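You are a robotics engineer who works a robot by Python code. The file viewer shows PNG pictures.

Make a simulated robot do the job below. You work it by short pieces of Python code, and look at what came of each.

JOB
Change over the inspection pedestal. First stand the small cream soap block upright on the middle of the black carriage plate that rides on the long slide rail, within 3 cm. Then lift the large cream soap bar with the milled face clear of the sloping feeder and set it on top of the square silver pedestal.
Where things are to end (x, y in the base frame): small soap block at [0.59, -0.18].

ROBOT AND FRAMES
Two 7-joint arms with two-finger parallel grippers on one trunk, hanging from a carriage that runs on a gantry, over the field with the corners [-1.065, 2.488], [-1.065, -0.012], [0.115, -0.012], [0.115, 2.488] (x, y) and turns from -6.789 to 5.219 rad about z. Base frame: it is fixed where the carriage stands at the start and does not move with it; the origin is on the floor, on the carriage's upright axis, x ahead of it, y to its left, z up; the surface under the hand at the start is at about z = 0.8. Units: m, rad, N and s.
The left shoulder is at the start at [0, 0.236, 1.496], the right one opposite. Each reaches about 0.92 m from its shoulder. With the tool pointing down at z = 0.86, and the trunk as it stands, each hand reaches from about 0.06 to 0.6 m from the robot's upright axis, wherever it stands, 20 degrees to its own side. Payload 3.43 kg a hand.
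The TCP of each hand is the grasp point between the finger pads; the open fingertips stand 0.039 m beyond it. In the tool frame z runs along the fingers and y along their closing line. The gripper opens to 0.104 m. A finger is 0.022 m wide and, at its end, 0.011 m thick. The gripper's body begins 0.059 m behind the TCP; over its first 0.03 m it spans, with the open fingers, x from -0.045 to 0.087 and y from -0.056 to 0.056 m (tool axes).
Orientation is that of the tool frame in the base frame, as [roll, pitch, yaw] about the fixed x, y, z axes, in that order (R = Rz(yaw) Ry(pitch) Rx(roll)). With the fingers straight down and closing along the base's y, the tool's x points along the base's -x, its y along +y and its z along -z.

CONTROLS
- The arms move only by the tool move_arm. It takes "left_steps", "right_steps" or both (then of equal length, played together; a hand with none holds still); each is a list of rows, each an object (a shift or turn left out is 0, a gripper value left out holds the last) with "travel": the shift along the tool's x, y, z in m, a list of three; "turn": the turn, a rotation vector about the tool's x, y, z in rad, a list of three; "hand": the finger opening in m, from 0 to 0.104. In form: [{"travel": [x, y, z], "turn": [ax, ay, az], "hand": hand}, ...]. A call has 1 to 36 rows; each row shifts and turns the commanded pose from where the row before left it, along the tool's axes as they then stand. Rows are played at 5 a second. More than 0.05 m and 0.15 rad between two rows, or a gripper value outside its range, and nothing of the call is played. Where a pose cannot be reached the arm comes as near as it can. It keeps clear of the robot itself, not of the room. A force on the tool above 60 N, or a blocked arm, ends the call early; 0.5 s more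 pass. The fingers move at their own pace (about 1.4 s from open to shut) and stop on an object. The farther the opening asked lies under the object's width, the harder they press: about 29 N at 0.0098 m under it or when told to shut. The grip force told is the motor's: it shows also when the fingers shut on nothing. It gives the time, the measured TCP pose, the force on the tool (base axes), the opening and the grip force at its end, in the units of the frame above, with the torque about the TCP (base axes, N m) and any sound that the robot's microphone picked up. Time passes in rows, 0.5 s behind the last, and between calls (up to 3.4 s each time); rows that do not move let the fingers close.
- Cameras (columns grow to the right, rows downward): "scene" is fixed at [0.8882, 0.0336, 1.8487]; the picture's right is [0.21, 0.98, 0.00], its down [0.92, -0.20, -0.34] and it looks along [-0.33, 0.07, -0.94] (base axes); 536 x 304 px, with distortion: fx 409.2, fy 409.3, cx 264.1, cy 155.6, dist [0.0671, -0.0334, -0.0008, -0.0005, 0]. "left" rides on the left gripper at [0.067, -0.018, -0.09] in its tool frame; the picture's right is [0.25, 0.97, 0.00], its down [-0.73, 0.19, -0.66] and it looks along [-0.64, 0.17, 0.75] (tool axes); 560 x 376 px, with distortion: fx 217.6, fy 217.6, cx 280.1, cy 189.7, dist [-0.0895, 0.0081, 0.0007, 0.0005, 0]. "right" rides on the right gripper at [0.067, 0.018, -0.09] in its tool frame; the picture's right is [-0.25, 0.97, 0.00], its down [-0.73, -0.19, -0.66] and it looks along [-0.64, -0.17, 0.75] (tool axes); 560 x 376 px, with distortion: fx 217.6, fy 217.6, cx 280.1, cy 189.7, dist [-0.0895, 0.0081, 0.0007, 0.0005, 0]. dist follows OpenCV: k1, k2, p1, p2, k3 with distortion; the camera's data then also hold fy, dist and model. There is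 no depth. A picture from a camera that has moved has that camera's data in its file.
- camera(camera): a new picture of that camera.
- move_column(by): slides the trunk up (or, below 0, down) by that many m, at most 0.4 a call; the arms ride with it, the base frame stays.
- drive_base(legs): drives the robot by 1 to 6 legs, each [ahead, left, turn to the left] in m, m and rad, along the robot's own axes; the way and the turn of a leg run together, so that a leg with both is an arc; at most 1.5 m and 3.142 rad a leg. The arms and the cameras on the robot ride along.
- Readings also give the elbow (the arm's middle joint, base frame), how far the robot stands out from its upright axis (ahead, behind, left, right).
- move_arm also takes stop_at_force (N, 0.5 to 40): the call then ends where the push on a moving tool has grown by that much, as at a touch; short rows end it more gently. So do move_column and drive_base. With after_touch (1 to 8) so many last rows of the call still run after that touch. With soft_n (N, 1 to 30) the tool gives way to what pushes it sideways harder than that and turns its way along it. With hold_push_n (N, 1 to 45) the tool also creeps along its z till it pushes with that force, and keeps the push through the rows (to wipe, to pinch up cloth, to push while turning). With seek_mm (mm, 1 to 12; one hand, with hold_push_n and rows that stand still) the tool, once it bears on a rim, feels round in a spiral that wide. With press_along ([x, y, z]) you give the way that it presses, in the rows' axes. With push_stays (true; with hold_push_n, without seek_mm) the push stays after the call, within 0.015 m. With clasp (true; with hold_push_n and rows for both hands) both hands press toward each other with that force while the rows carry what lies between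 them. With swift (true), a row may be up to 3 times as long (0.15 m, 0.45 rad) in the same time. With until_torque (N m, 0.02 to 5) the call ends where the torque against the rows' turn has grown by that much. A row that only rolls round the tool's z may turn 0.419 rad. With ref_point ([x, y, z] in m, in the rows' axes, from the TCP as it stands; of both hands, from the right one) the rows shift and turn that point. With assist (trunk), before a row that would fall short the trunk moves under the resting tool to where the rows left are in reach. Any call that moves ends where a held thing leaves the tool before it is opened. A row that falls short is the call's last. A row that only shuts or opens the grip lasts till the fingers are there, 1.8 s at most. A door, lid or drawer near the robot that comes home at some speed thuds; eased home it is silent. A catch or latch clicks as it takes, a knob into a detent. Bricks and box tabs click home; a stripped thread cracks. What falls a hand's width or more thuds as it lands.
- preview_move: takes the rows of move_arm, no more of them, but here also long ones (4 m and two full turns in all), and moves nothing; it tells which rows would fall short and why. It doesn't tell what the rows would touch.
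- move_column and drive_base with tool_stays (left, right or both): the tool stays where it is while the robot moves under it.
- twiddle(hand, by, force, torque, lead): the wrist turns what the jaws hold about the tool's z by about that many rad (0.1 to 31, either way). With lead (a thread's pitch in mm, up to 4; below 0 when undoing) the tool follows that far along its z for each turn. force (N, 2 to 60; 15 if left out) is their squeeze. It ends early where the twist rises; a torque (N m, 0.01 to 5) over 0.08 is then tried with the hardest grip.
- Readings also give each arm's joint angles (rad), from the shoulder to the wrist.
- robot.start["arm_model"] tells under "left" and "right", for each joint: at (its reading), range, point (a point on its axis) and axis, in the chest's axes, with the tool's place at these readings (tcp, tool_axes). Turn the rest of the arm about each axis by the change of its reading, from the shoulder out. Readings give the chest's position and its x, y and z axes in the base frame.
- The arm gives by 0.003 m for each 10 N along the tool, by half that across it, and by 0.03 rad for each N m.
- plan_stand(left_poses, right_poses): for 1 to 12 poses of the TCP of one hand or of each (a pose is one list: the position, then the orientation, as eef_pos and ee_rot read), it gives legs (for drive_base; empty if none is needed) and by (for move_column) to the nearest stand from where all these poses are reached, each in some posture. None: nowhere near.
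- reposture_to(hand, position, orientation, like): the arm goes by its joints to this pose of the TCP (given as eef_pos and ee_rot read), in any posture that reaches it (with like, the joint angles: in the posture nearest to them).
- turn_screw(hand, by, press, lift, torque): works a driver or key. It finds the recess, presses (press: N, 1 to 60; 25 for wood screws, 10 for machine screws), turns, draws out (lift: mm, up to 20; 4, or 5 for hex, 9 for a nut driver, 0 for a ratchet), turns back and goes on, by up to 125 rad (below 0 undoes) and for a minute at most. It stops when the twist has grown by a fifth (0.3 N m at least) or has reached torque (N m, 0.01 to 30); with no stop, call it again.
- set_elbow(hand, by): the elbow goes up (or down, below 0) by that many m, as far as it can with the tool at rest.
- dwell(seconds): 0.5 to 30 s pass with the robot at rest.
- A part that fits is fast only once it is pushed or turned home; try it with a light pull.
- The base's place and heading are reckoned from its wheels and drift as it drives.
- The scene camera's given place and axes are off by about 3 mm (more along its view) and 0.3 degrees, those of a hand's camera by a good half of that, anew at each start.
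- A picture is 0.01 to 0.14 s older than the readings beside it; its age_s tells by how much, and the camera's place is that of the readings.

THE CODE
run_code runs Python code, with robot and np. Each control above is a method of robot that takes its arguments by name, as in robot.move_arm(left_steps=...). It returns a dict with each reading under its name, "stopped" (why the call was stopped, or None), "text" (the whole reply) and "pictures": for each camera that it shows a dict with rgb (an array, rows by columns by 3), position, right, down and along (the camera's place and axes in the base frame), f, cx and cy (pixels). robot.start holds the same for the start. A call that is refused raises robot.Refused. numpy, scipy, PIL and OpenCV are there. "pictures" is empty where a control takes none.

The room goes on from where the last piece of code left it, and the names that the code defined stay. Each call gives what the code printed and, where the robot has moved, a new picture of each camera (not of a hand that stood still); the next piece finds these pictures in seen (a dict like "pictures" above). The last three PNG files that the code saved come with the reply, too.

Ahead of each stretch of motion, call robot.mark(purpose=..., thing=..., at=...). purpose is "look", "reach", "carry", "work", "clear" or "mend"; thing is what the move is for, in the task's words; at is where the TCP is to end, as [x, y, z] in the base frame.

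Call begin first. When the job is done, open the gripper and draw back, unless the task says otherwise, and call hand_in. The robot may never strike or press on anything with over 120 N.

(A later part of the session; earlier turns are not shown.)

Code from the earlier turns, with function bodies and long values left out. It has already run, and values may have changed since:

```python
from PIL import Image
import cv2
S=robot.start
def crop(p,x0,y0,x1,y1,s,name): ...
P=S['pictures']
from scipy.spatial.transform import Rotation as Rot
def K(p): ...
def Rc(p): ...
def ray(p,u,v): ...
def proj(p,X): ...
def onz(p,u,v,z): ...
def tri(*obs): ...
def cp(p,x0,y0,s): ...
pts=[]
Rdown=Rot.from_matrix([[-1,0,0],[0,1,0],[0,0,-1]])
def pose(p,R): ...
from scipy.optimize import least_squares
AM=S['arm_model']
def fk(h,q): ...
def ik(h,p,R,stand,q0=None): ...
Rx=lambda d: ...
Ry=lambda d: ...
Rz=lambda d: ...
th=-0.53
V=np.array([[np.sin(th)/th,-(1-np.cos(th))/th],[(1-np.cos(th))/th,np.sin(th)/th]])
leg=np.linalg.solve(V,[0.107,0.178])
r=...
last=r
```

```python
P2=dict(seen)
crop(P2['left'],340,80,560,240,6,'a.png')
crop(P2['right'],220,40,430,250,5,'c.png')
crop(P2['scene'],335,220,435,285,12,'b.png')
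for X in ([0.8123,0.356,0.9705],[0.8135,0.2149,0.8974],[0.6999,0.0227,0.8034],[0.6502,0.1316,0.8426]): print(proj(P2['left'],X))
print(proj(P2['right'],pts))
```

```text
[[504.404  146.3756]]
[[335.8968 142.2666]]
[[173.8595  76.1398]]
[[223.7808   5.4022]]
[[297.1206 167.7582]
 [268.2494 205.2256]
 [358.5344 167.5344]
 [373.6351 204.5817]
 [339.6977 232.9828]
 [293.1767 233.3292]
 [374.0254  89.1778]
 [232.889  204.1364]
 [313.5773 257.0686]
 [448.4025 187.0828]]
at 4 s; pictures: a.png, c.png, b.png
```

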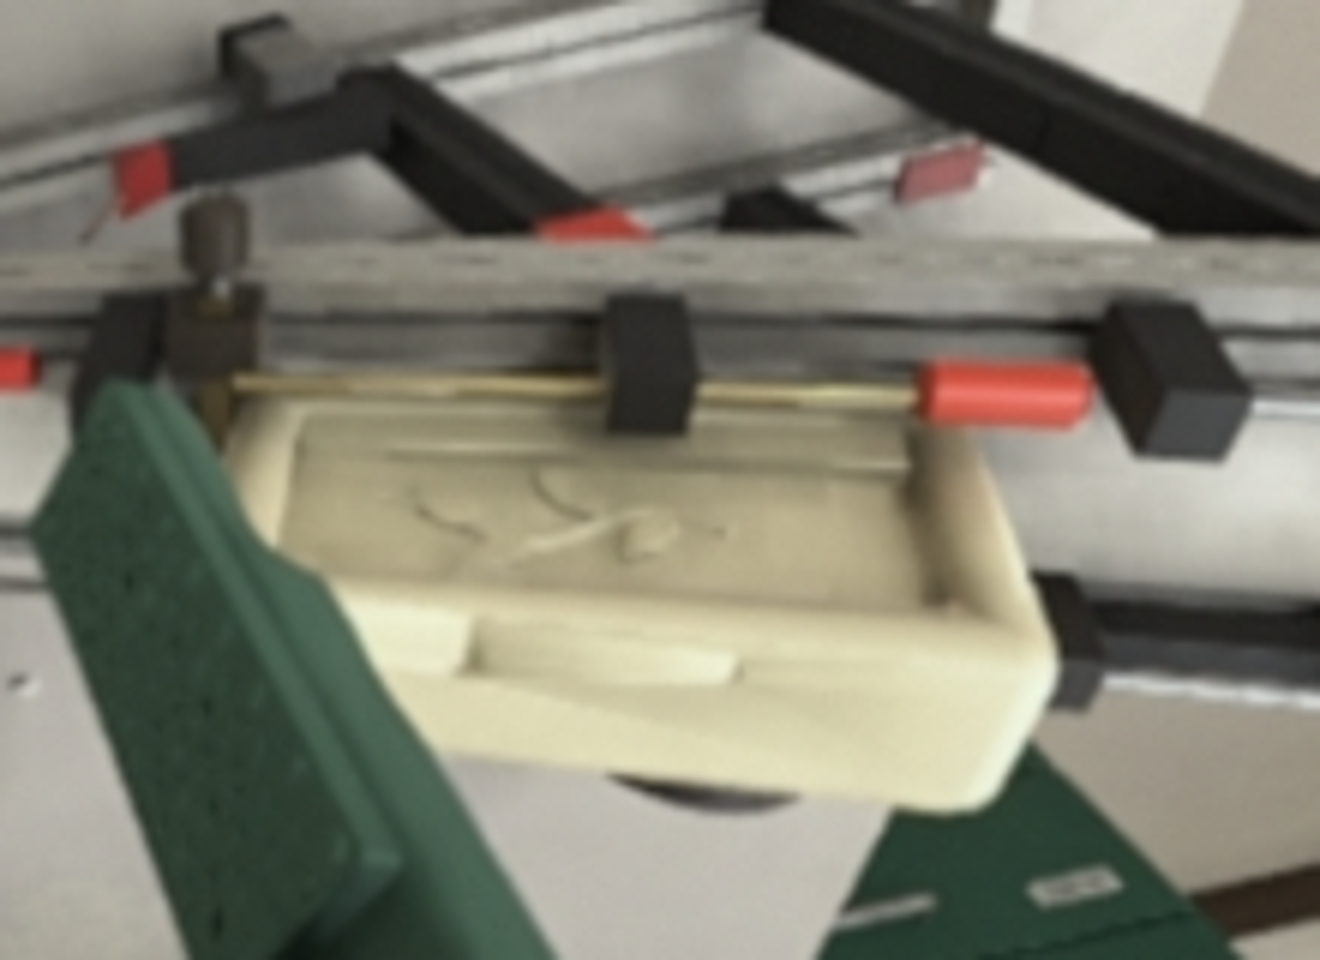

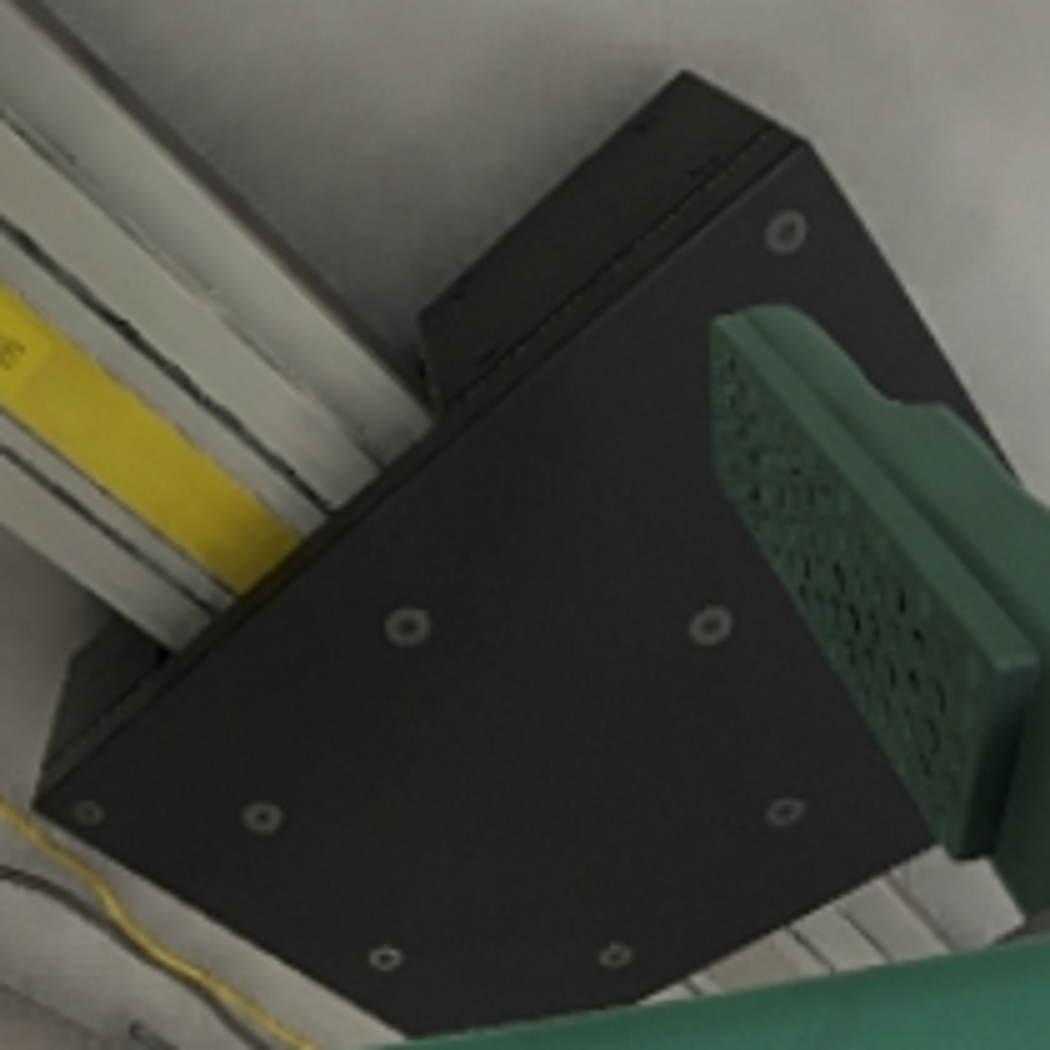

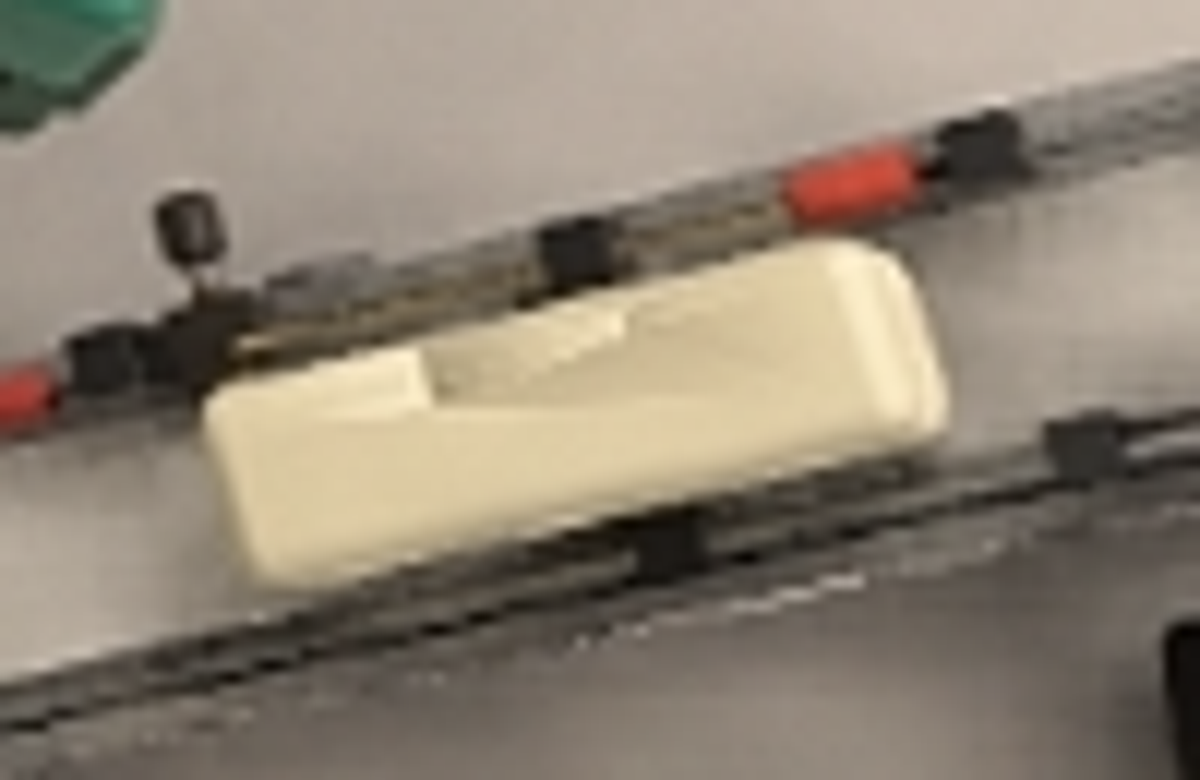

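```python
from scipy.spatial.transform import Slerp
from scipy.interpolate import BSpline
def cur(h,r=None):
    r=r or last; return np.array(r[h+'_eef_pos']),Rot.from_euler('xyz',r[h+'_ee_rot'])
def rows_from(p0,R0,ps,Rs,hands=None):
    out=[]
    for i,(p,R) in enumerate(zip(ps,Rs)):
        row={'travel':[float(x) for x in R0.inv().apply(p-p0)],'turn':[float(x) for x in (R0.inv()*R).as_rotvec()]}
        if hands is not None and hands[i] is not None: row['hand']=float(hands[i])
        out.append(row);p0,R0=p,R
    return out
def ease(n):
    w=np.minimum(1,np.minimum(np.arange(1,n+1),np.arange(n,0,-1))/2.5);return np.cumsum(w)/w.sum()
def path(h,ctrl,R1,n,hand=None,rwin=(0,1)):
    p0,R0=cur(h);C=np.array([p0]+[np.array(c,float) for c in ctrl]);k=min(2,len(C)-1)
    t=np.r_[[0]*k,np.linspace(0,1,len(C)-k+1),[1]*k];X=BSpline(t,C,k)(np.linspace(0,1,500))
    L=np.r_[0,np.cumsum(np.linalg.norm(np.diff(X,axis=0),axis=1))];s=ease(n)
    ps=np.array([np.interp(s*L[-1],L,X[:,i]) for i in range(3)]).T
    u=np.clip((s-rwin[0])/(rwin[1]-rwin[0]),0,1)
    Rs=Slerp([0,1],Rot.concatenate([R0,R1]))(u)
    rows=rows_from(p0,R0,ps,Rs,[hand]*n)
    print(h,'max step',max(np.linalg.norm(r['travel']) for r in rows).round(4),max(np.linalg.norm(r['turn']) for r in rows).round(3))
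    path.ps,path.Rs=ps,Rs
    return rows
RL=Rx(26)*Rz(-90)*Rdown
rr=path('right',[[0.607,0.105,0.98]],Rdown,12,hand=0.08)
rl=path('left',[[0.841,0.253,1.058]],RL,12,hand=0.065)
pv=robot.preview_move(left_steps=rl,right_steps=rr);print(pv['text'])
```

```text
right max step 0.0288 0.052
left max step 0.0128 0.107
every row is in reach
at 4 s; pictures: scene
```

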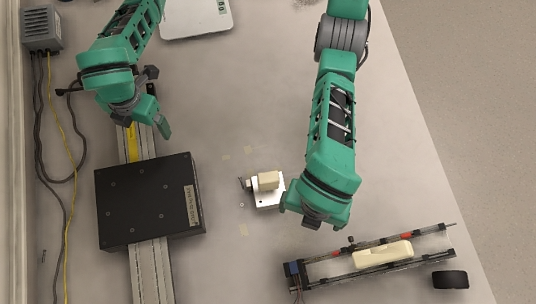

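```python
rr=path('right',[[0.607,0.105,0.98]],Rdown,12,hand=0.08)
rl=path('left',[[0.835,0.25,1.06]],Rx(6)*Rz(-90)*Rdown,12,hand=0.065)
pv=robot.preview_move(left_steps=rl,right_steps=rr);print(pv['text'])
if 'every row' in pv['text']:
    robot.mark(purpose="reach",thing="small cream soap block",at=[0.61,0.105,0.91])
    last=robot.move_arm(left_steps=rl,right_steps=rr);print(last['text'])
```

```text
right max step 0.0288 0.052
left max step 0.0122 0.1
every row is in reach
time: 7.2
left_eef_pos: [0.8358, 0.2503, 1.0608]
left_ee_rot: [-3.138, -0.11, 1.572]
left_force: [-0.5, -1.0, 0.9]
left_moment: [0.02, 0.0, 0.01]
left_gripper_width: 0.0647
left_finger_force: 0.1
left_joint angles: [0.295, 0.714, 0.244, 0.958, 2.021, 2.529, 0.77]
left_elbow: [0.4787, 0.3168, 1.1805]
right_eef_pos: [0.6072, 0.1048, 0.9805]
right_ee_rot: [3.141, -0.002, 3.135]
right_force: [-0.6, 0.2, -0.2]
right_moment: [0.01, -0.04, 0.01]
right_gripper_width: 0.0802
right_finger_force: 0.1
right_joint angles: [-0.747, 0.846, -0.101, 1.002, 2.381, 2.176, 2.594]
right_elbow: [0.2394, 0.0247, 1.1667]
left joints allow a turn about the tool's z of: [4.014, -2.269]
right joints allow a turn about the tool's z of: [0.349, -5.585]
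trunk travel left (down, up): [-0.379, 0.261]
robot x, y, heading: [0.1043, 0.1728, -0.538]
stands out: [0.657, 0.1, 0.502, 0.336]
chest position: [0.1064, 0.1773, 1.3672]
chest axes: [[0.8579, -0.5138, 0.0], [0.5138, 0.8579, -0.0001], [0.0, 0.0, 1.0]]
at 7 s; pictures: scene, right, left
```

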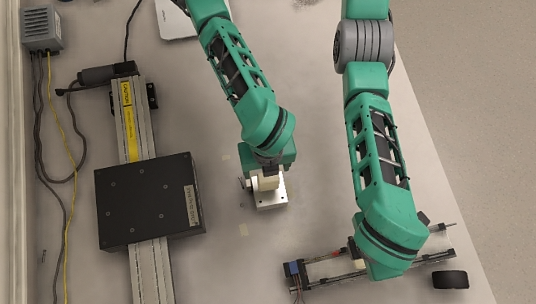

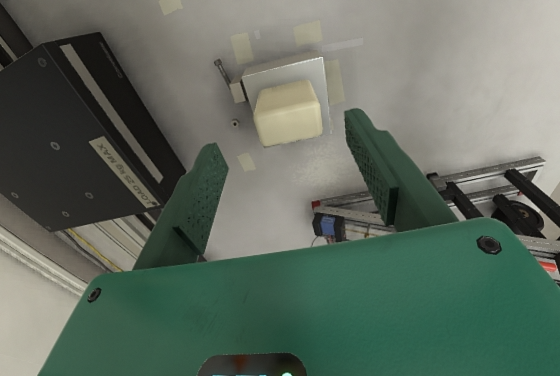

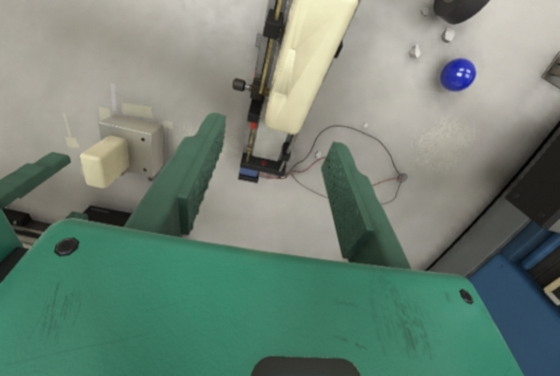

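```python
P3=dict(seen)
crop(P3['right'],210,40,350,160,8,'a.png')
crop(P3['left'],70,95,180,200,10,'b.png')
crop(P3['right'],0,20,200,240,5,'c.png')
```

```text
at 7 s; pictures: a.png, b.png, c.png
```

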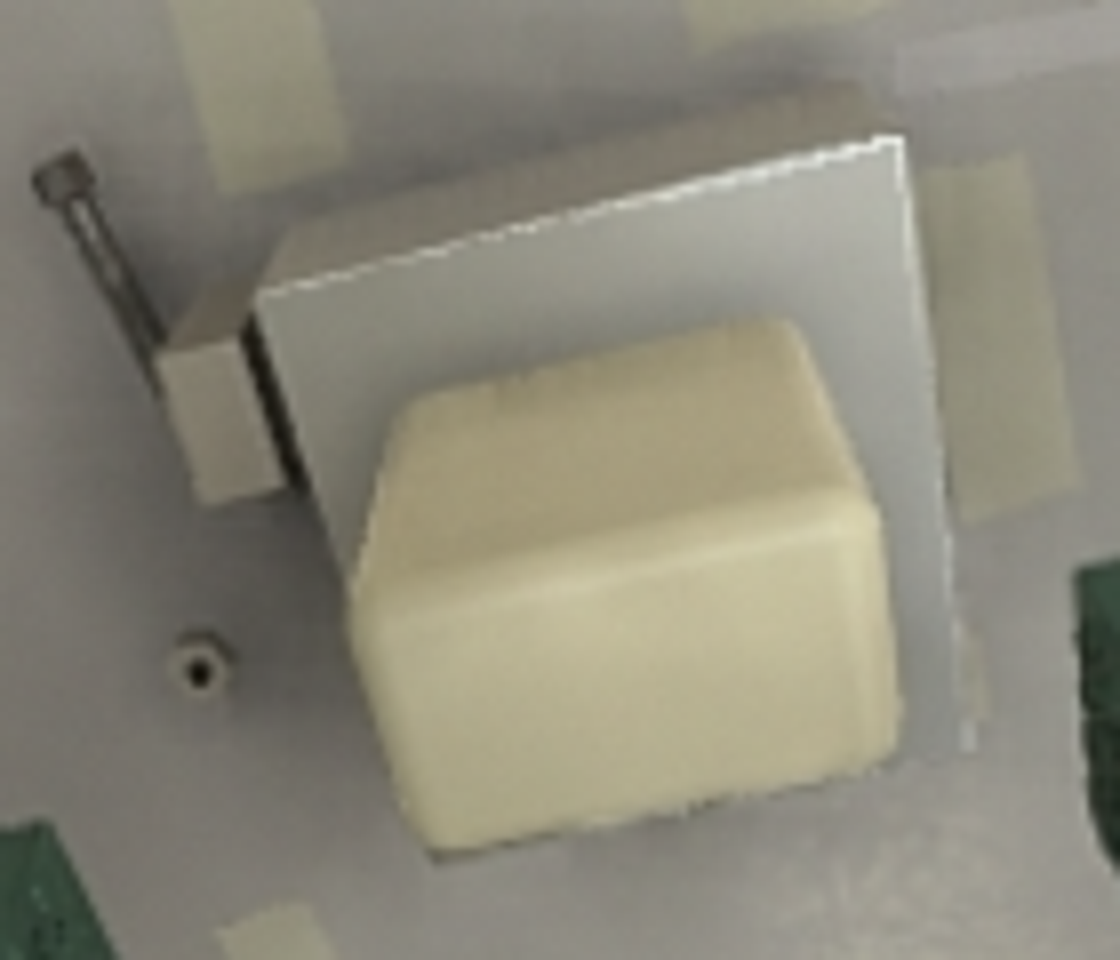

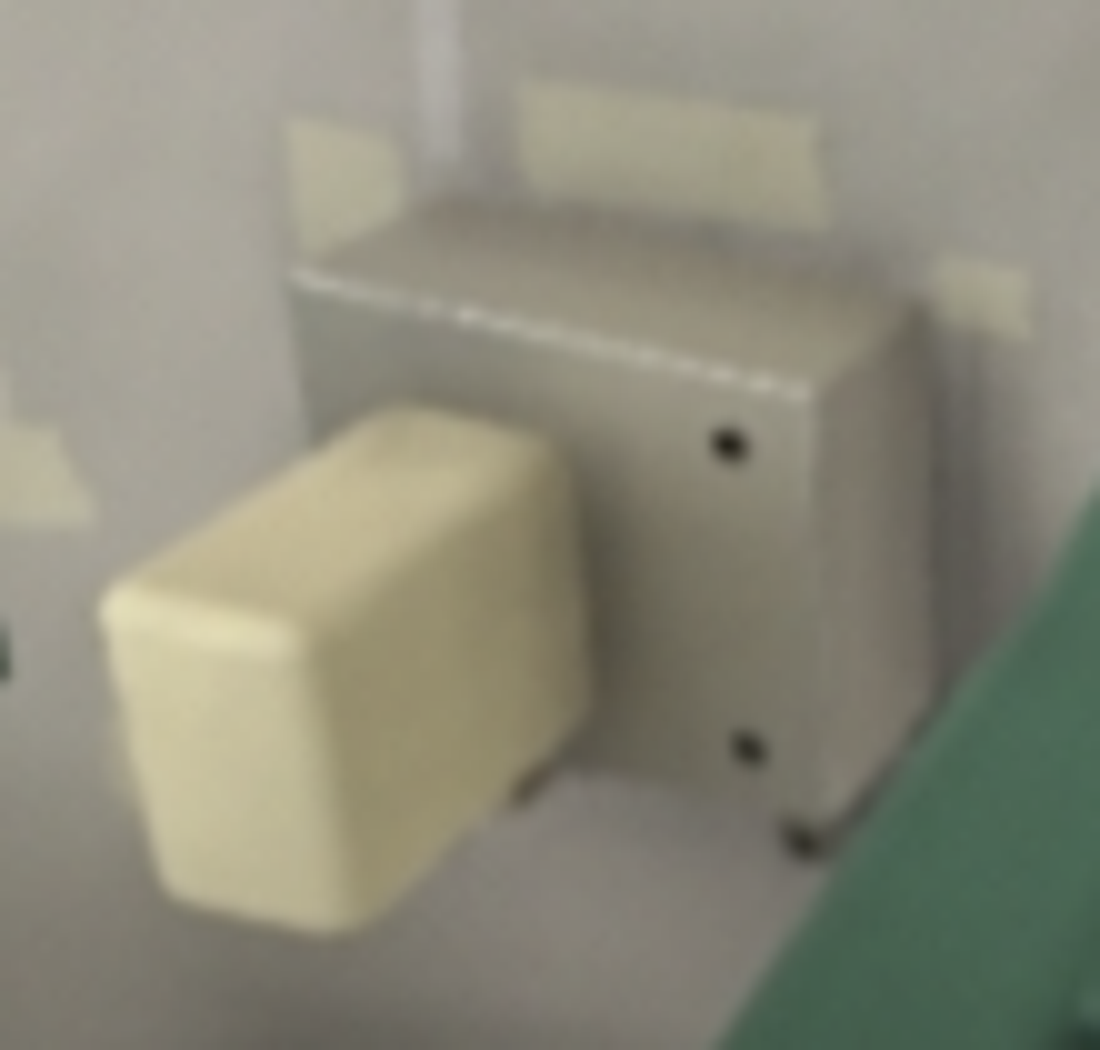

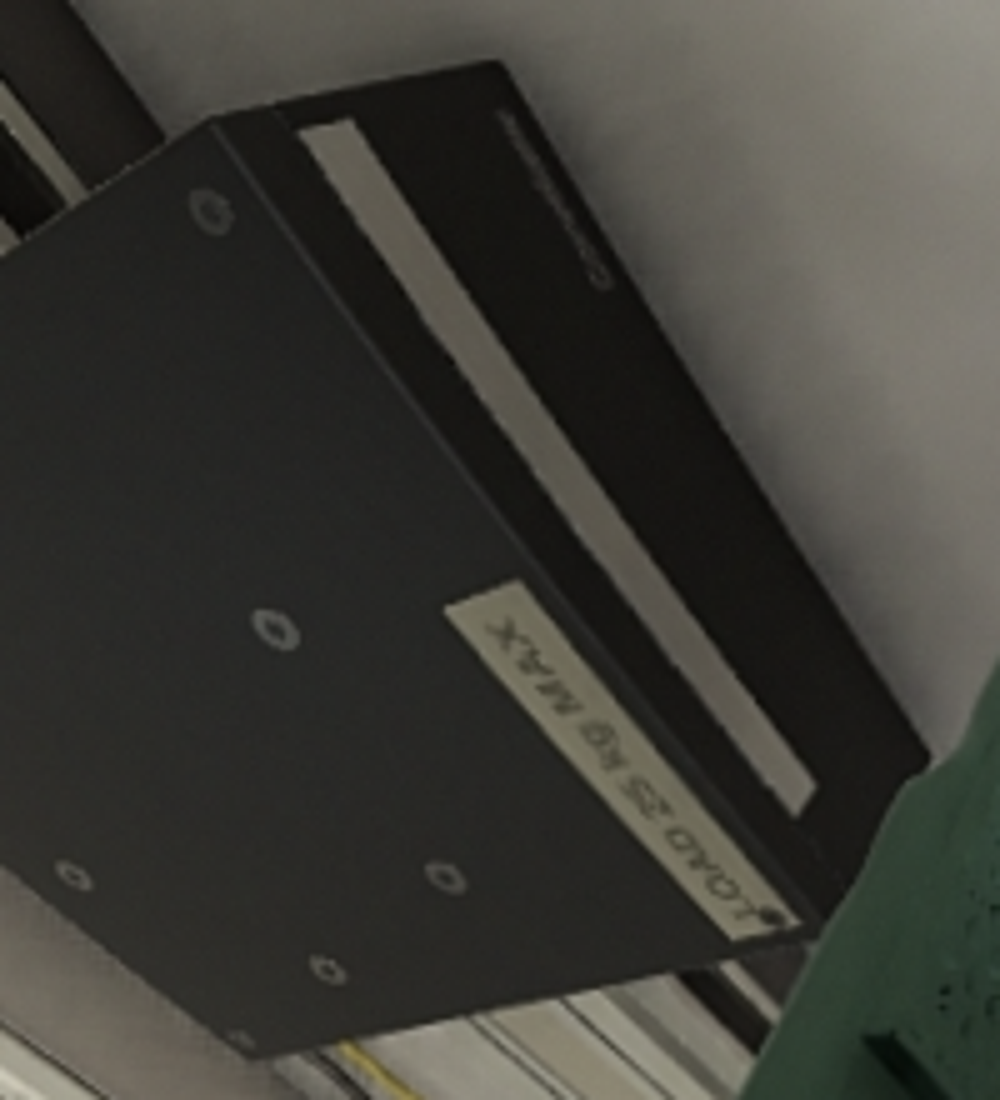

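```python
ra=cp(P3['right'],210,40,8); lb=cp(P3['left'],70,95,10); rc=cp(P3['right'],0,20,5); r2=cp(P2['right'],220,40,5)
print('block',tri(ra(868,500),lb(105,595)),tri(ra(895,760),lb(305,635)),tri(ra(432,850),lb(345,935)),tri(ra(355,612),lb(167,900)),sep='\n')
print('ped',tri(ra(900,137),lb(290,270)),tri(ra(972,750),lb(812,392)),tri(ra(435,865),lb(820,830)),sep='\n')
for uv in [(255,297),(900,137),(972,750),(435,865)]: print(onz(*ra(*uv),0.84))
for uv in [(868,500),(895,760),(432,850),(355,612)]: print(onz(*ra(*uv),0.908))
print('plate',tri(rc(212,212),r2(785,231)),tri(rc(275,629),r2(710,625)),tri(rc(445,878),r2(785,811)),tri(rc(327,969),r2(615,956)),tri(rc(74,875),r2(385,958)),sep='\n')
print(tri(rc(213,122),r2(806,143)))
for o in (rc(213,122),rc(815,938),rc(252,1060),r2(33,803)): print(onz(*o,0.882))
```

```text
block
(array([0.5992, 0.1357, 0.9117]), array([0.0009, 0.0009]))
(array([0.6258, 0.1345, 0.9107]), array([0.0012, 0.0012]))
(array([0.623 , 0.0869, 0.9127]), array([0.0005, 0.0005]))
(array([0.5971, 0.0875, 0.9131]), array([0.0003, 0.0003]))
ped
(array([0.5829, 0.1524, 0.8428]), array([0.0018, 0.0018]))
(array([0.6633, 0.15  , 0.8429]), array([0.0011, 0.0011]))
(array([0.6605, 0.071 , 0.8458]), array([0.0004, 0.0004]))
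[0.5817 0.0721 0.84  ]
[0.5844 0.1512 0.84  ]
[0.6656 0.1494 0.84  ]
[0.6639 0.0692 0.84  ]
[0.6011 0.1352 0.908 ]
[0.6279 0.1337 0.908 ]
[0.6257 0.0853 0.908 ]
[0.5991 0.0861 0.908 ]
plate
(array([ 0.5084, -0.0773,  0.8822]), array([0.0006, 0.0006]))
(array([ 0.575 , -0.1367,  0.8826]), array([0.0005, 0.0005]))
(array([ 0.6439, -0.1551,  0.8827]), array([0.0002, 0.0002]))
(array([ 0.662 , -0.2243,  0.8827]), array([0.0005, 0.0005]))
(array([ 0.6114, -0.2746,  0.8828]), array([0.0003, 0.0003]))
(array([ 0.4978, -0.0662,  0.8814]), array([0.0006, 0.0006]))
[ 0.4975 -0.0651  0.882 ]
[ 0.6879 -0.0708  0.882 ]
[ 0.6881 -0.2961  0.882 ]
[ 0.4959 -0.2969  0.882 ]
at 7 s; pictures: none, as the robot has not moved
```

```python
RB=Rz(-2.3)*Rdown
robot.mark(purpose="reach",thing="small cream soap block",at=[0.612,0.111,0.905])
rr=path('right',[[0.612,0.111,0.955],[0.612,0.111,0.905]],RB,7,hand=0.072,rwin=(0,0.6))
last=robot.move_arm(right_steps=rr+[{},{'hand':0.044},{}]);print(last['text'])
```

```text
right max step 0.0141 0.01
time: 10.0
left_eef_pos: [0.8358, 0.25, 1.0608]
left_ee_rot: [-3.138, -0.11, 1.572]
left_force: [0.1, 0.4, -0.1]
left_mean force: [-0.23, 0.05, 0.09]
left_moment: [0.02, 0.0, -0.01]
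left_gripper_width: 0.0647
left_finger_force: 0.2
left_joint angles: [0.295, 0.714, 0.244, 0.96, 2.021, 2.529, 0.771]
left_elbow: [0.4787, 0.3168, 1.1805]
right_eef_pos: [0.6108, 0.1116, 0.9051]
right_ee_rot: [-3.139, 0.0, 3.109]
right_force: [0.0, 0.2, -0.2]
right_mean force: [-0.19, -0.16, 0.1]
right_moment: [0.01, 0.02, -0.02]
right_gripper_width: 0.0518
right_finger_force: 21.5
right_joint angles: [-0.757, 0.93, -0.19, 0.78, 2.557, 1.841, 2.812]
right_elbow: [0.2449, 0.0321, 1.1781]
right joints allow a turn about the tool's z of: [0.175, -5.76]
trunk travel left (down, up): [-0.379, 0.261]
robot x, y, heading: [0.1043, 0.1728, -0.538]
stands out: [0.657, 0.1, 0.502, 0.336]
chest position: [0.1064, 0.1773, 1.3672]
chest axes: [[0.8579, -0.5138, 0.0], [0.5138, 0.8579, 0.0], [0.0, 0.0, 1.0]]
at 10 s; pictures: scene, right
```

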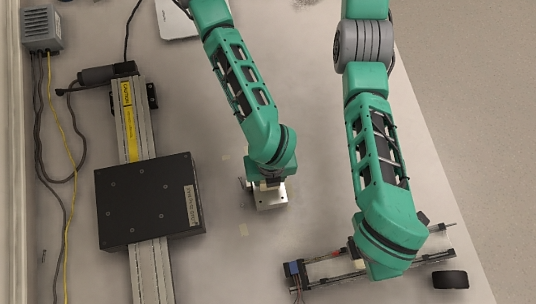

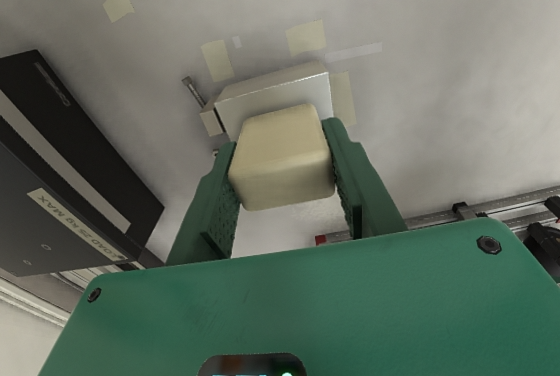

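```python
robot.mark(purpose="carry",thing="small cream soap block",at=[0.591,-0.18,0.945])
_,Rg=cur('right')
rr=path('right',[[0.611,0.111,0.995],[0.60,-0.035,1.0],[0.591,-0.18,0.995],[0.591,-0.18,0.956]],Rg,15)
print(path.ps)
last=robot.move_arm(right_steps=rr)
def brief(r,h):
    print({k:v for k,v in r.items() if (k.startswith(h) and 'joint' not in k) or k in('stopped','time')}); 
    for l in r['text'].split('\n'):
        if not l.startswith(('left','right','time','trunk','robot x','stands','chest')): print(l)
brief(last,'right');P4=last['pictures']
if last['stopped'] is None and last['right_gripper_width']>0.049:
    last=robot.move_arm(right_steps=[{'travel':[0,0,0.002]}]*9,stop_at_force=2.5);brief(last,'right')
```

```text
right max step 0.0278 0.0
[[ 0.6108  0.1112  0.9162]
 [ 0.6106  0.1083  0.9383]
 [ 0.61    0.0988  0.9643]
 [ 0.6087  0.0804  0.9849]
 [ 0.6068  0.055   0.9955]
 [ 0.6047  0.0274  0.9978]
 [ 0.6027 -0.0004  0.9985]
 [ 0.6007 -0.0281  0.9987]
 [ 0.5988 -0.0559  0.9986]
 [ 0.597  -0.0837  0.9982]
 [ 0.5953 -0.1115  0.9973]
 [ 0.5935 -0.139   0.994 ]
 [ 0.5919 -0.1648  0.9841]
 [ 0.5911 -0.1783  0.967 ]
 [ 0.591  -0.18    0.956 ]]
{'stopped': 'stopped in row 10 (right hand): the held thing left the tool; the commanded pose is now the measured one', 'time': 12.2, 'right_eef_pos': [0.5998, -0.0654, 0.9976], 'right_ee_rot': [3.139, 0.004, 3.11], 'right_force': [-0.7, -0.2, -0.9], 'right_moment': [-0.01, 0.0, 0.0], 'right_gripper_width': 0.0443, 'right_finger_force': 0.2, 'right_elbow': [0.2285, -0.042, 1.1513]}
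heard: thud
stopped in row 10 (right hand): the held thing left the tool; the commanded pose is now the measured one
at 12 s; pictures: scene, right
```

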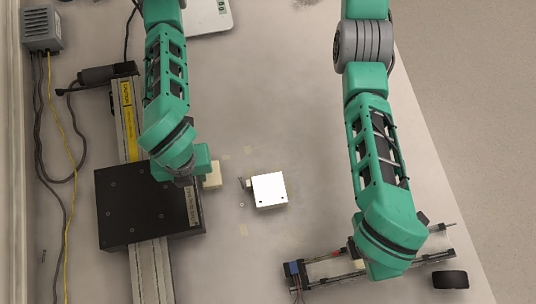

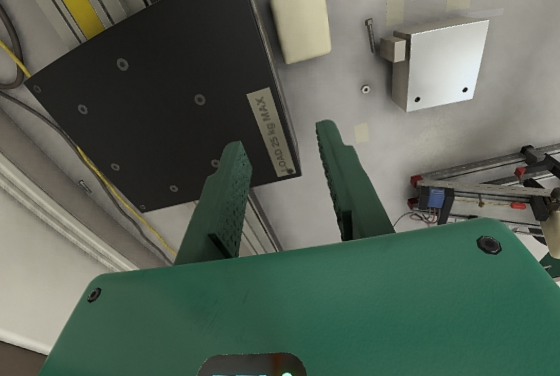

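```python
print(last['text'])
P5={k:robot.camera(camera=k)['pictures'][k] for k in ('scene','right','left')}
crop(P5['right'],230,0,420,130,6,'a.png')
crop(P5['scene'],170,130,300,230,9,'b.png')
crop(P5['left'],0,90,220,260,5,'c.png')
```

```text
time: 12.2
left_eef_pos: [0.8353, 0.2493, 1.0619]
left_ee_rot: [-3.138, -0.11, 1.572]
left_force: [-0.5, -1.0, -0.3]
left_moment: [-0.03, 0.01, 0.04]
left_gripper_width: 0.0647
left_finger_force: 0.0
left_joint angles: [0.295, 0.714, 0.244, 0.96, 2.021, 2.529, 0.771]
left_elbow: [0.4787, 0.3168, 1.1805]
right_eef_pos: [0.5998, -0.0654, 0.9976]
right_ee_rot: [3.139, 0.004, 3.11]
right_force: [-0.7, -0.2, -0.9]
right_moment: [-0.01, 0.0, 0.0]
right_gripper_width: 0.0443
right_finger_force: 0.2
right_joint angles: [-0.475, 0.714, 0.009, 1.117, 2.288, 2.321, 2.253]
right_elbow: [0.2285, -0.042, 1.1513]
right joints allow a turn about the tool's z of: [0.698, -5.236]
trunk travel left (down, up): [-0.38, 0.26]
robot x, y, heading: [0.1043, 0.1728, -0.538]
stands out: [0.657, 0.099, 0.501, 0.332]
chest position: [0.1064, 0.1769, 1.3672]
chest axes: [[0.8579, -0.5138, 0.0002], [0.5138, 0.8579, -0.0003], [0.0, 0.0004, 1.0]]
heard: thud
stopped in row 10 (right hand): the held thing left the tool; the commanded pose is now the measured one
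at 12 s; pictures: a.png, b.png, c.png
```

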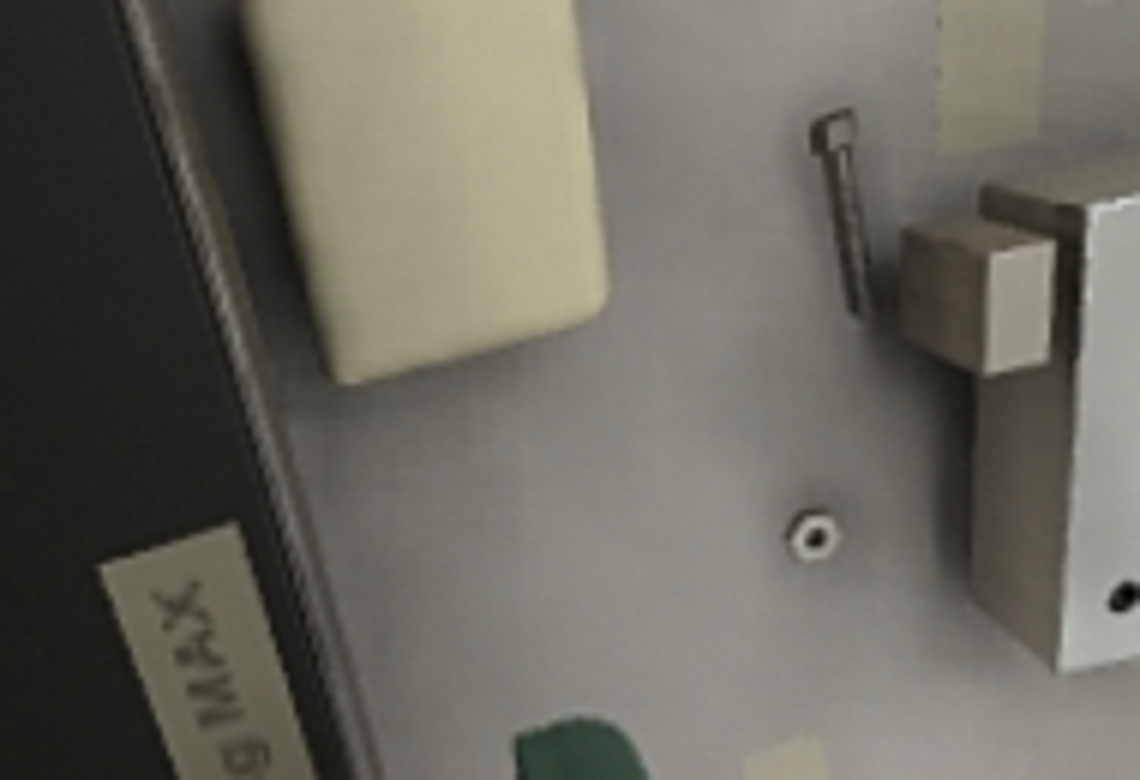

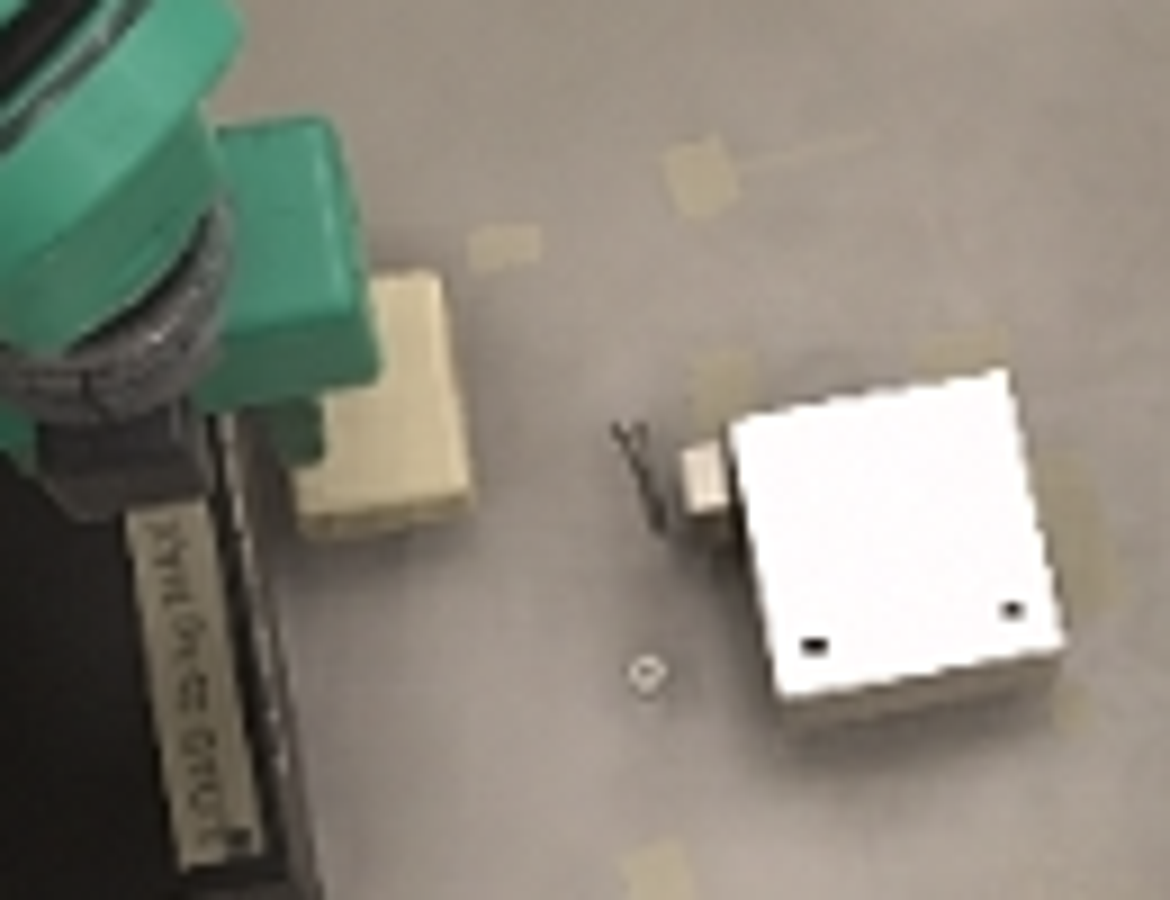

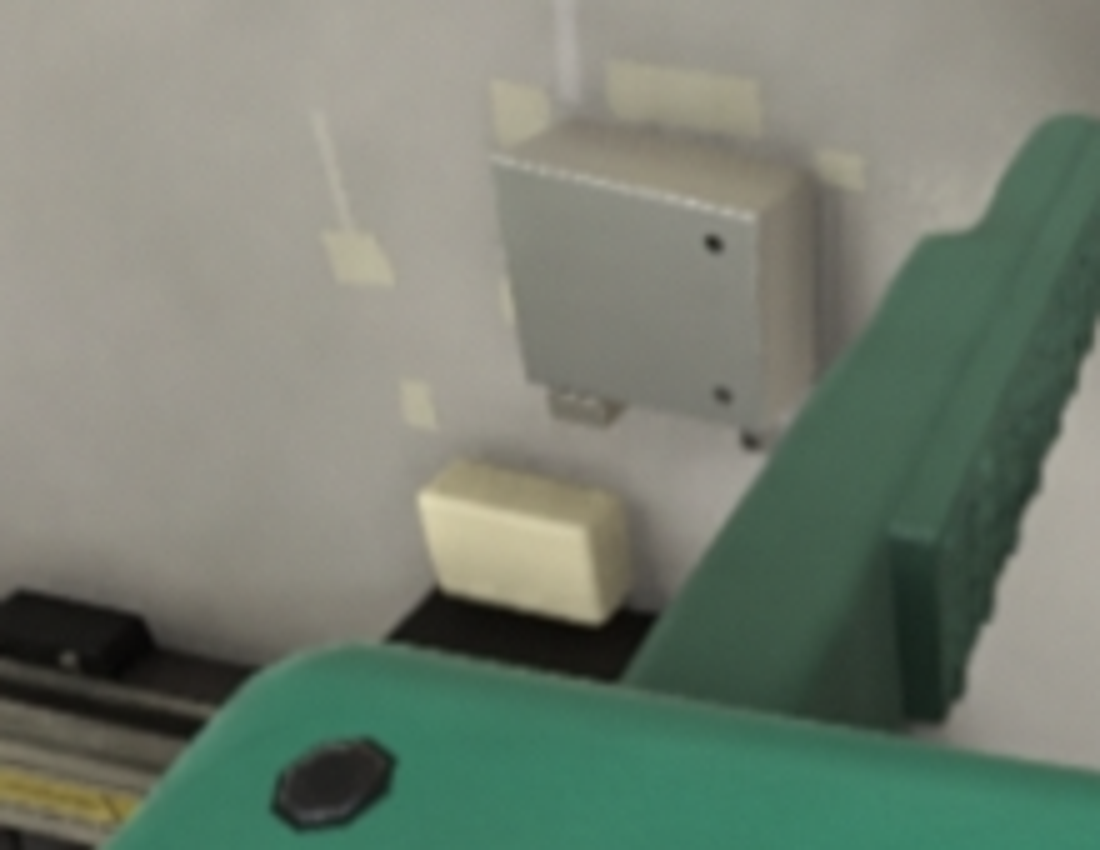

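```python
r5=cp(P5['right'],230,0,6); s5=cp(P5['scene'],170,130,9); l5=cp(P5['left'],0,90,5)
print(tri(r5(607,308),l5(590,530)),tri(r5(338,390),l5(605,626)))
print('hole',tri(r5(1125,597),l5(722,395)), onz(*s5(815,645),0.842))
print('nut',onz(*r5(815,537),0.803),onz(*s5(646,672),0.803),tri(r5(815,537),ra(198,672)))
for z in (0.828,):
  print('right',[onz(*r5(*uv),z) for uv in [(607,308),(338,390),(575,0),(243,5)]])
  print('left',[onz(*l5(*uv),z) for uv in [(590,530),(605,626),(418,495),(440,588)]])
  print('scene',[onz(*s5(*uv),z) for uv in [(472,492),(297,518),(437,270)]])
print('carriage bottom corner',tri(rc(500,62),r2(685,70)))
print(onz(*rc(932,760),0.81))
```

```text
(array([ 0.58  , -0.0049,  0.8261]), array([0.0003, 0.0003])) (array([ 0.5796, -0.0536,  0.8291]), array([0.0003, 0.0003]))
hole (array([0.6488, 0.0816, 0.8426]), array([0.0013, 0.0013])) [0.6474 0.0748 0.842 ]
nut [0.6388 0.0344 0.803 ] [0.6357 0.0269 0.803 ] (array([0.6391, 0.0344, 0.803 ]), array([0.0003, 0.0003]))
right [array([ 0.5799, -0.0054,  0.828 ]), array([ 0.5801, -0.0538,  0.828 ]), array([ 0.5345, -0.0028,  0.828 ]), array([ 0.521 , -0.0527,  0.828 ])]
left [array([ 0.5812, -0.0029,  0.828 ]), array([ 0.5786, -0.0545,  0.828 ]), array([ 0.5125, -0.0023,  0.828 ]), array([ 0.5094, -0.051 ,  0.828 ])]
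scene [array([ 0.5795, -0.0118,  0.828 ]), array([ 0.5766, -0.062 ,  0.828 ]), array([ 0.5107, -0.01  ,  0.828 ])]
carriage bottom corner (array([ 0.4972, -0.0661,  0.8047]), array([0.0004, 0.0004]))
[ 0.6872 -0.0629  0.81  ]
at 12 s; pictures: none, as the robot has not moved
```

```python
stand=(0.1064,0.177,-0.5396,-0.129)
qn=last['right_joint angles']
q1,e=ik('right',[0.5455,-0.028,0.846],Rz(90)*Rdown,stand,qn);print('top grip',q1.round(2),e)
# tool tilted by al toward azimuth az; flip=1: camera on the upper side
def tilt(az,al,flip): return Rz(az)*Ry(-al)*Rz(180*flip)*Rdown
print(tilt(0,45,1).as_matrix())
for name,p in (('grasp',[0.47,0.01,0.838]),('place',[0.585,-0.17,0.95])):
  for az in (-135,-110,-90,-60,-30,0,30,60,90,110,135):
    for flip in (0,1):
        best=None
        for j7 in (-2,0,2):
            q0=q1.copy();q0[6]=j7
            q,e=ik('right',p,tilt(az,45,flip),stand,q0)
            if best is None or e<best[1]-1e-4: best=(q,e)
        print(name,az,flip,best[0].round(2),round(best[1],4))
```

```text
top grip [-0.53  0.52 -0.07  1.13  2.52  1.92  0.95] 2.2388286036763157e-05
[[ 0.7071 -0.      0.7071]
 [-0.     -1.      0.    ]
 [ 0.7071 -0.     -0.7071]]
grasp -135 0 [-0.78  1.02 -0.23  0.33  1.95  2.24 -1.31] 0.0083
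grasp -135 1 [-0.78  1.01 -0.23  0.33  1.95  2.25  1.83] 0.0084
grasp -110 0 [-0.86  0.64 -0.14  0.83  1.67  2.32 -1.77] 0.0
grasp -110 1 [-0.86  0.66 -0.17  0.85  1.67  2.32  1.37] 0.0
grasp -90 0 [-0.91  0.41 -0.09  1.12  1.67  2.15 -1.96] 0.0
grasp -90 1 [-0.91  0.45 -0.16  1.15  1.66  2.15  1.18] 0.0001
grasp -60 0 [-0.93  0.13 -0.07  1.46  1.83  1.73 -2.16] 0.0
grasp -60 1 [-0.93  0.16 -0.13  1.49  1.83  1.73  0.98] 0.0001
grasp -30 0 [-0.84 -0.09 -0.08  1.7   2.16  1.23 -2.46] 0.0
grasp -30 1 [-0.84 -0.07 -0.13  1.73  2.16  1.23  0.68] 0.0001
grasp 0 0 [-0.65 -0.93  1.6   0.51  2.82  0.47 -3.  ] 0.0006
grasp 0 1 [-0.65 -0.18 -0.12  1.83  2.8   0.88 -0.08] 0.0001
grasp 30 0 [-0.66 -0.07 -0.23  1.92  2.86  1.14  2.51] 0.0873
grasp 30 1 [-0.66 -0.07 -0.23  1.92  2.86  1.14 -0.64] 0.0873
grasp 60 0 [-0.31 -0.08  0.22  1.37  1.24 -1.57 -0.94] 0.0001
grasp 60 1 [-0.41  0.22 -0.23  1.78  2.86  2.05 -1.83] 0.1257
grasp 90 0 [-0.31  0.42 -0.23  1.39  2.86  2.4   0.47] 0.0723
grasp 90 1 [-0.31  0.42 -0.23  1.39  2.86  2.4  -2.67] 0.0723
grasp 110 0 [-0.34  0.57 -0.23  1.09  2.86  2.4   0.15] 0.0241
grasp 110 1 [-0.34  0.57 -0.23  1.09  2.86  2.4  -2.99] 0.0241
grasp 135 0 [-0.42  0.96 -0.22  0.41  2.8   2.24 -0.19] 0.0001
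grasp 135 1 [-0.42  0.95 -0.22  0.42  2.8   2.24  2.95] 0.0003
place -135 0 [-0.49  1.22 -0.23  0.33  1.78  2.22 -1.63] 0.0408
place -135 1 [-0.49  1.21 -0.23  0.33  1.78  2.22  1.51] 0.0409
place -110 0 [-0.54  1.07 -0.19  0.48  1.73  2.04 -1.86] 0.0001
place -110 1 [-0.54  1.06 -0.16  0.46  1.73  2.04  1.28] 0.0001
place -90 0 [-0.55  0.66 -0.05  0.99  1.72  1.95 -2.22] 0.0
place -90 1 [-0.55  0.7  -0.13  1.04  1.72  1.96  0.92] 0.0001
place -60 0 [-0.51  0.35  0.01  1.38  2.    1.57 -2.56] 0.0
place -60 1 [-0.51  0.39 -0.07  1.43  2.    1.58  0.58] 0.0001
place -30 0 [-0.39 -0.12  0.66  1.17  2.51  1.16 -3.  ] 0.0002
place -30 1 [-0.39  0.21 -0.04  1.63  2.49  1.25  0.08] 0.0001
place 0 0 [-0.29  0.31 -0.23  1.76  2.86  1.31  2.56] 0.0339
place 0 1 [-0.29  0.31 -0.23  1.76  2.86  1.3  -0.59] 0.0339
place 30 0 [-0.22  0.47 -0.23  1.68  2.86  1.83  1.8 ] 0.0987
place 30 1 [-0.22  0.47 -0.23  1.68  2.86  1.83 -1.34] 0.0987
place 60 0 [-0.05  0.42  0.51  0.61  1.37 -1.84 -0.99] 0.0001
place 60 1 [-0.09  0.71 -0.23  1.32  2.86  2.32 -2.25] 0.0922
place 90 0 [-0.09  0.96 -0.23  0.8   2.86  2.41  0.27] 0.0448
place 90 1 [-0.09  0.96 -0.23  0.8   2.86  2.41 -2.87] 0.0449
place 110 0 [-0.12  1.19 -0.23  0.38  2.86  2.29 -0.  ] 0.0443
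place 110 1 [-0.11  1.14 -0.23  0.49  2.76  2.44  3.  ] 0.0517
place 135 0 [-0.19  1.24 -0.23  0.33  2.53  2.46 -0.47] 0.0743
place 135 1 [-0.19  1.24 -0.23  0.33  2.53  2.46  2.67] 0.0744
at 12 s; pictures: none, as the robot has not moved
```

```python
def enh(rgb,box,s,name,sig=6,g=8):
    x0,y0,x1,y1=box;im=rgb[y0:y1,x0:x1].astype(np.float32)
    m=((im[...,0]-im[...,2])>18).astype(np.float32);m=cv2.erode(m,np.ones((3,3)))[...,None]
    bl=cv2.GaussianBlur(im*m,(0,0),sig)/(cv2.GaussianBlur(m,(0,0),sig)[...,None]+1e-6)
    d=(cv2.GaussianBlur(im,(0,0),0.7)-bl)*m
    o=np.hstack([im,np.clip(128+g*d,0,255)]).astype(np.uint8)
    Image.fromarray(o).resize((o.shape[1]*s,o.shape[0]*s),Image.BICUBIC).save(name)
enh(P3['right']['rgb'],(245,70,330,155),7,'a.png')
enh(P5['right']['rgb'],(260,0,340,75),7,'b.png')
enh(P3['left']['rgb'],(75,128,135,195),9,'c.png')
```

```text
at 12 s; pictures: a.png, b.png, c.png
```

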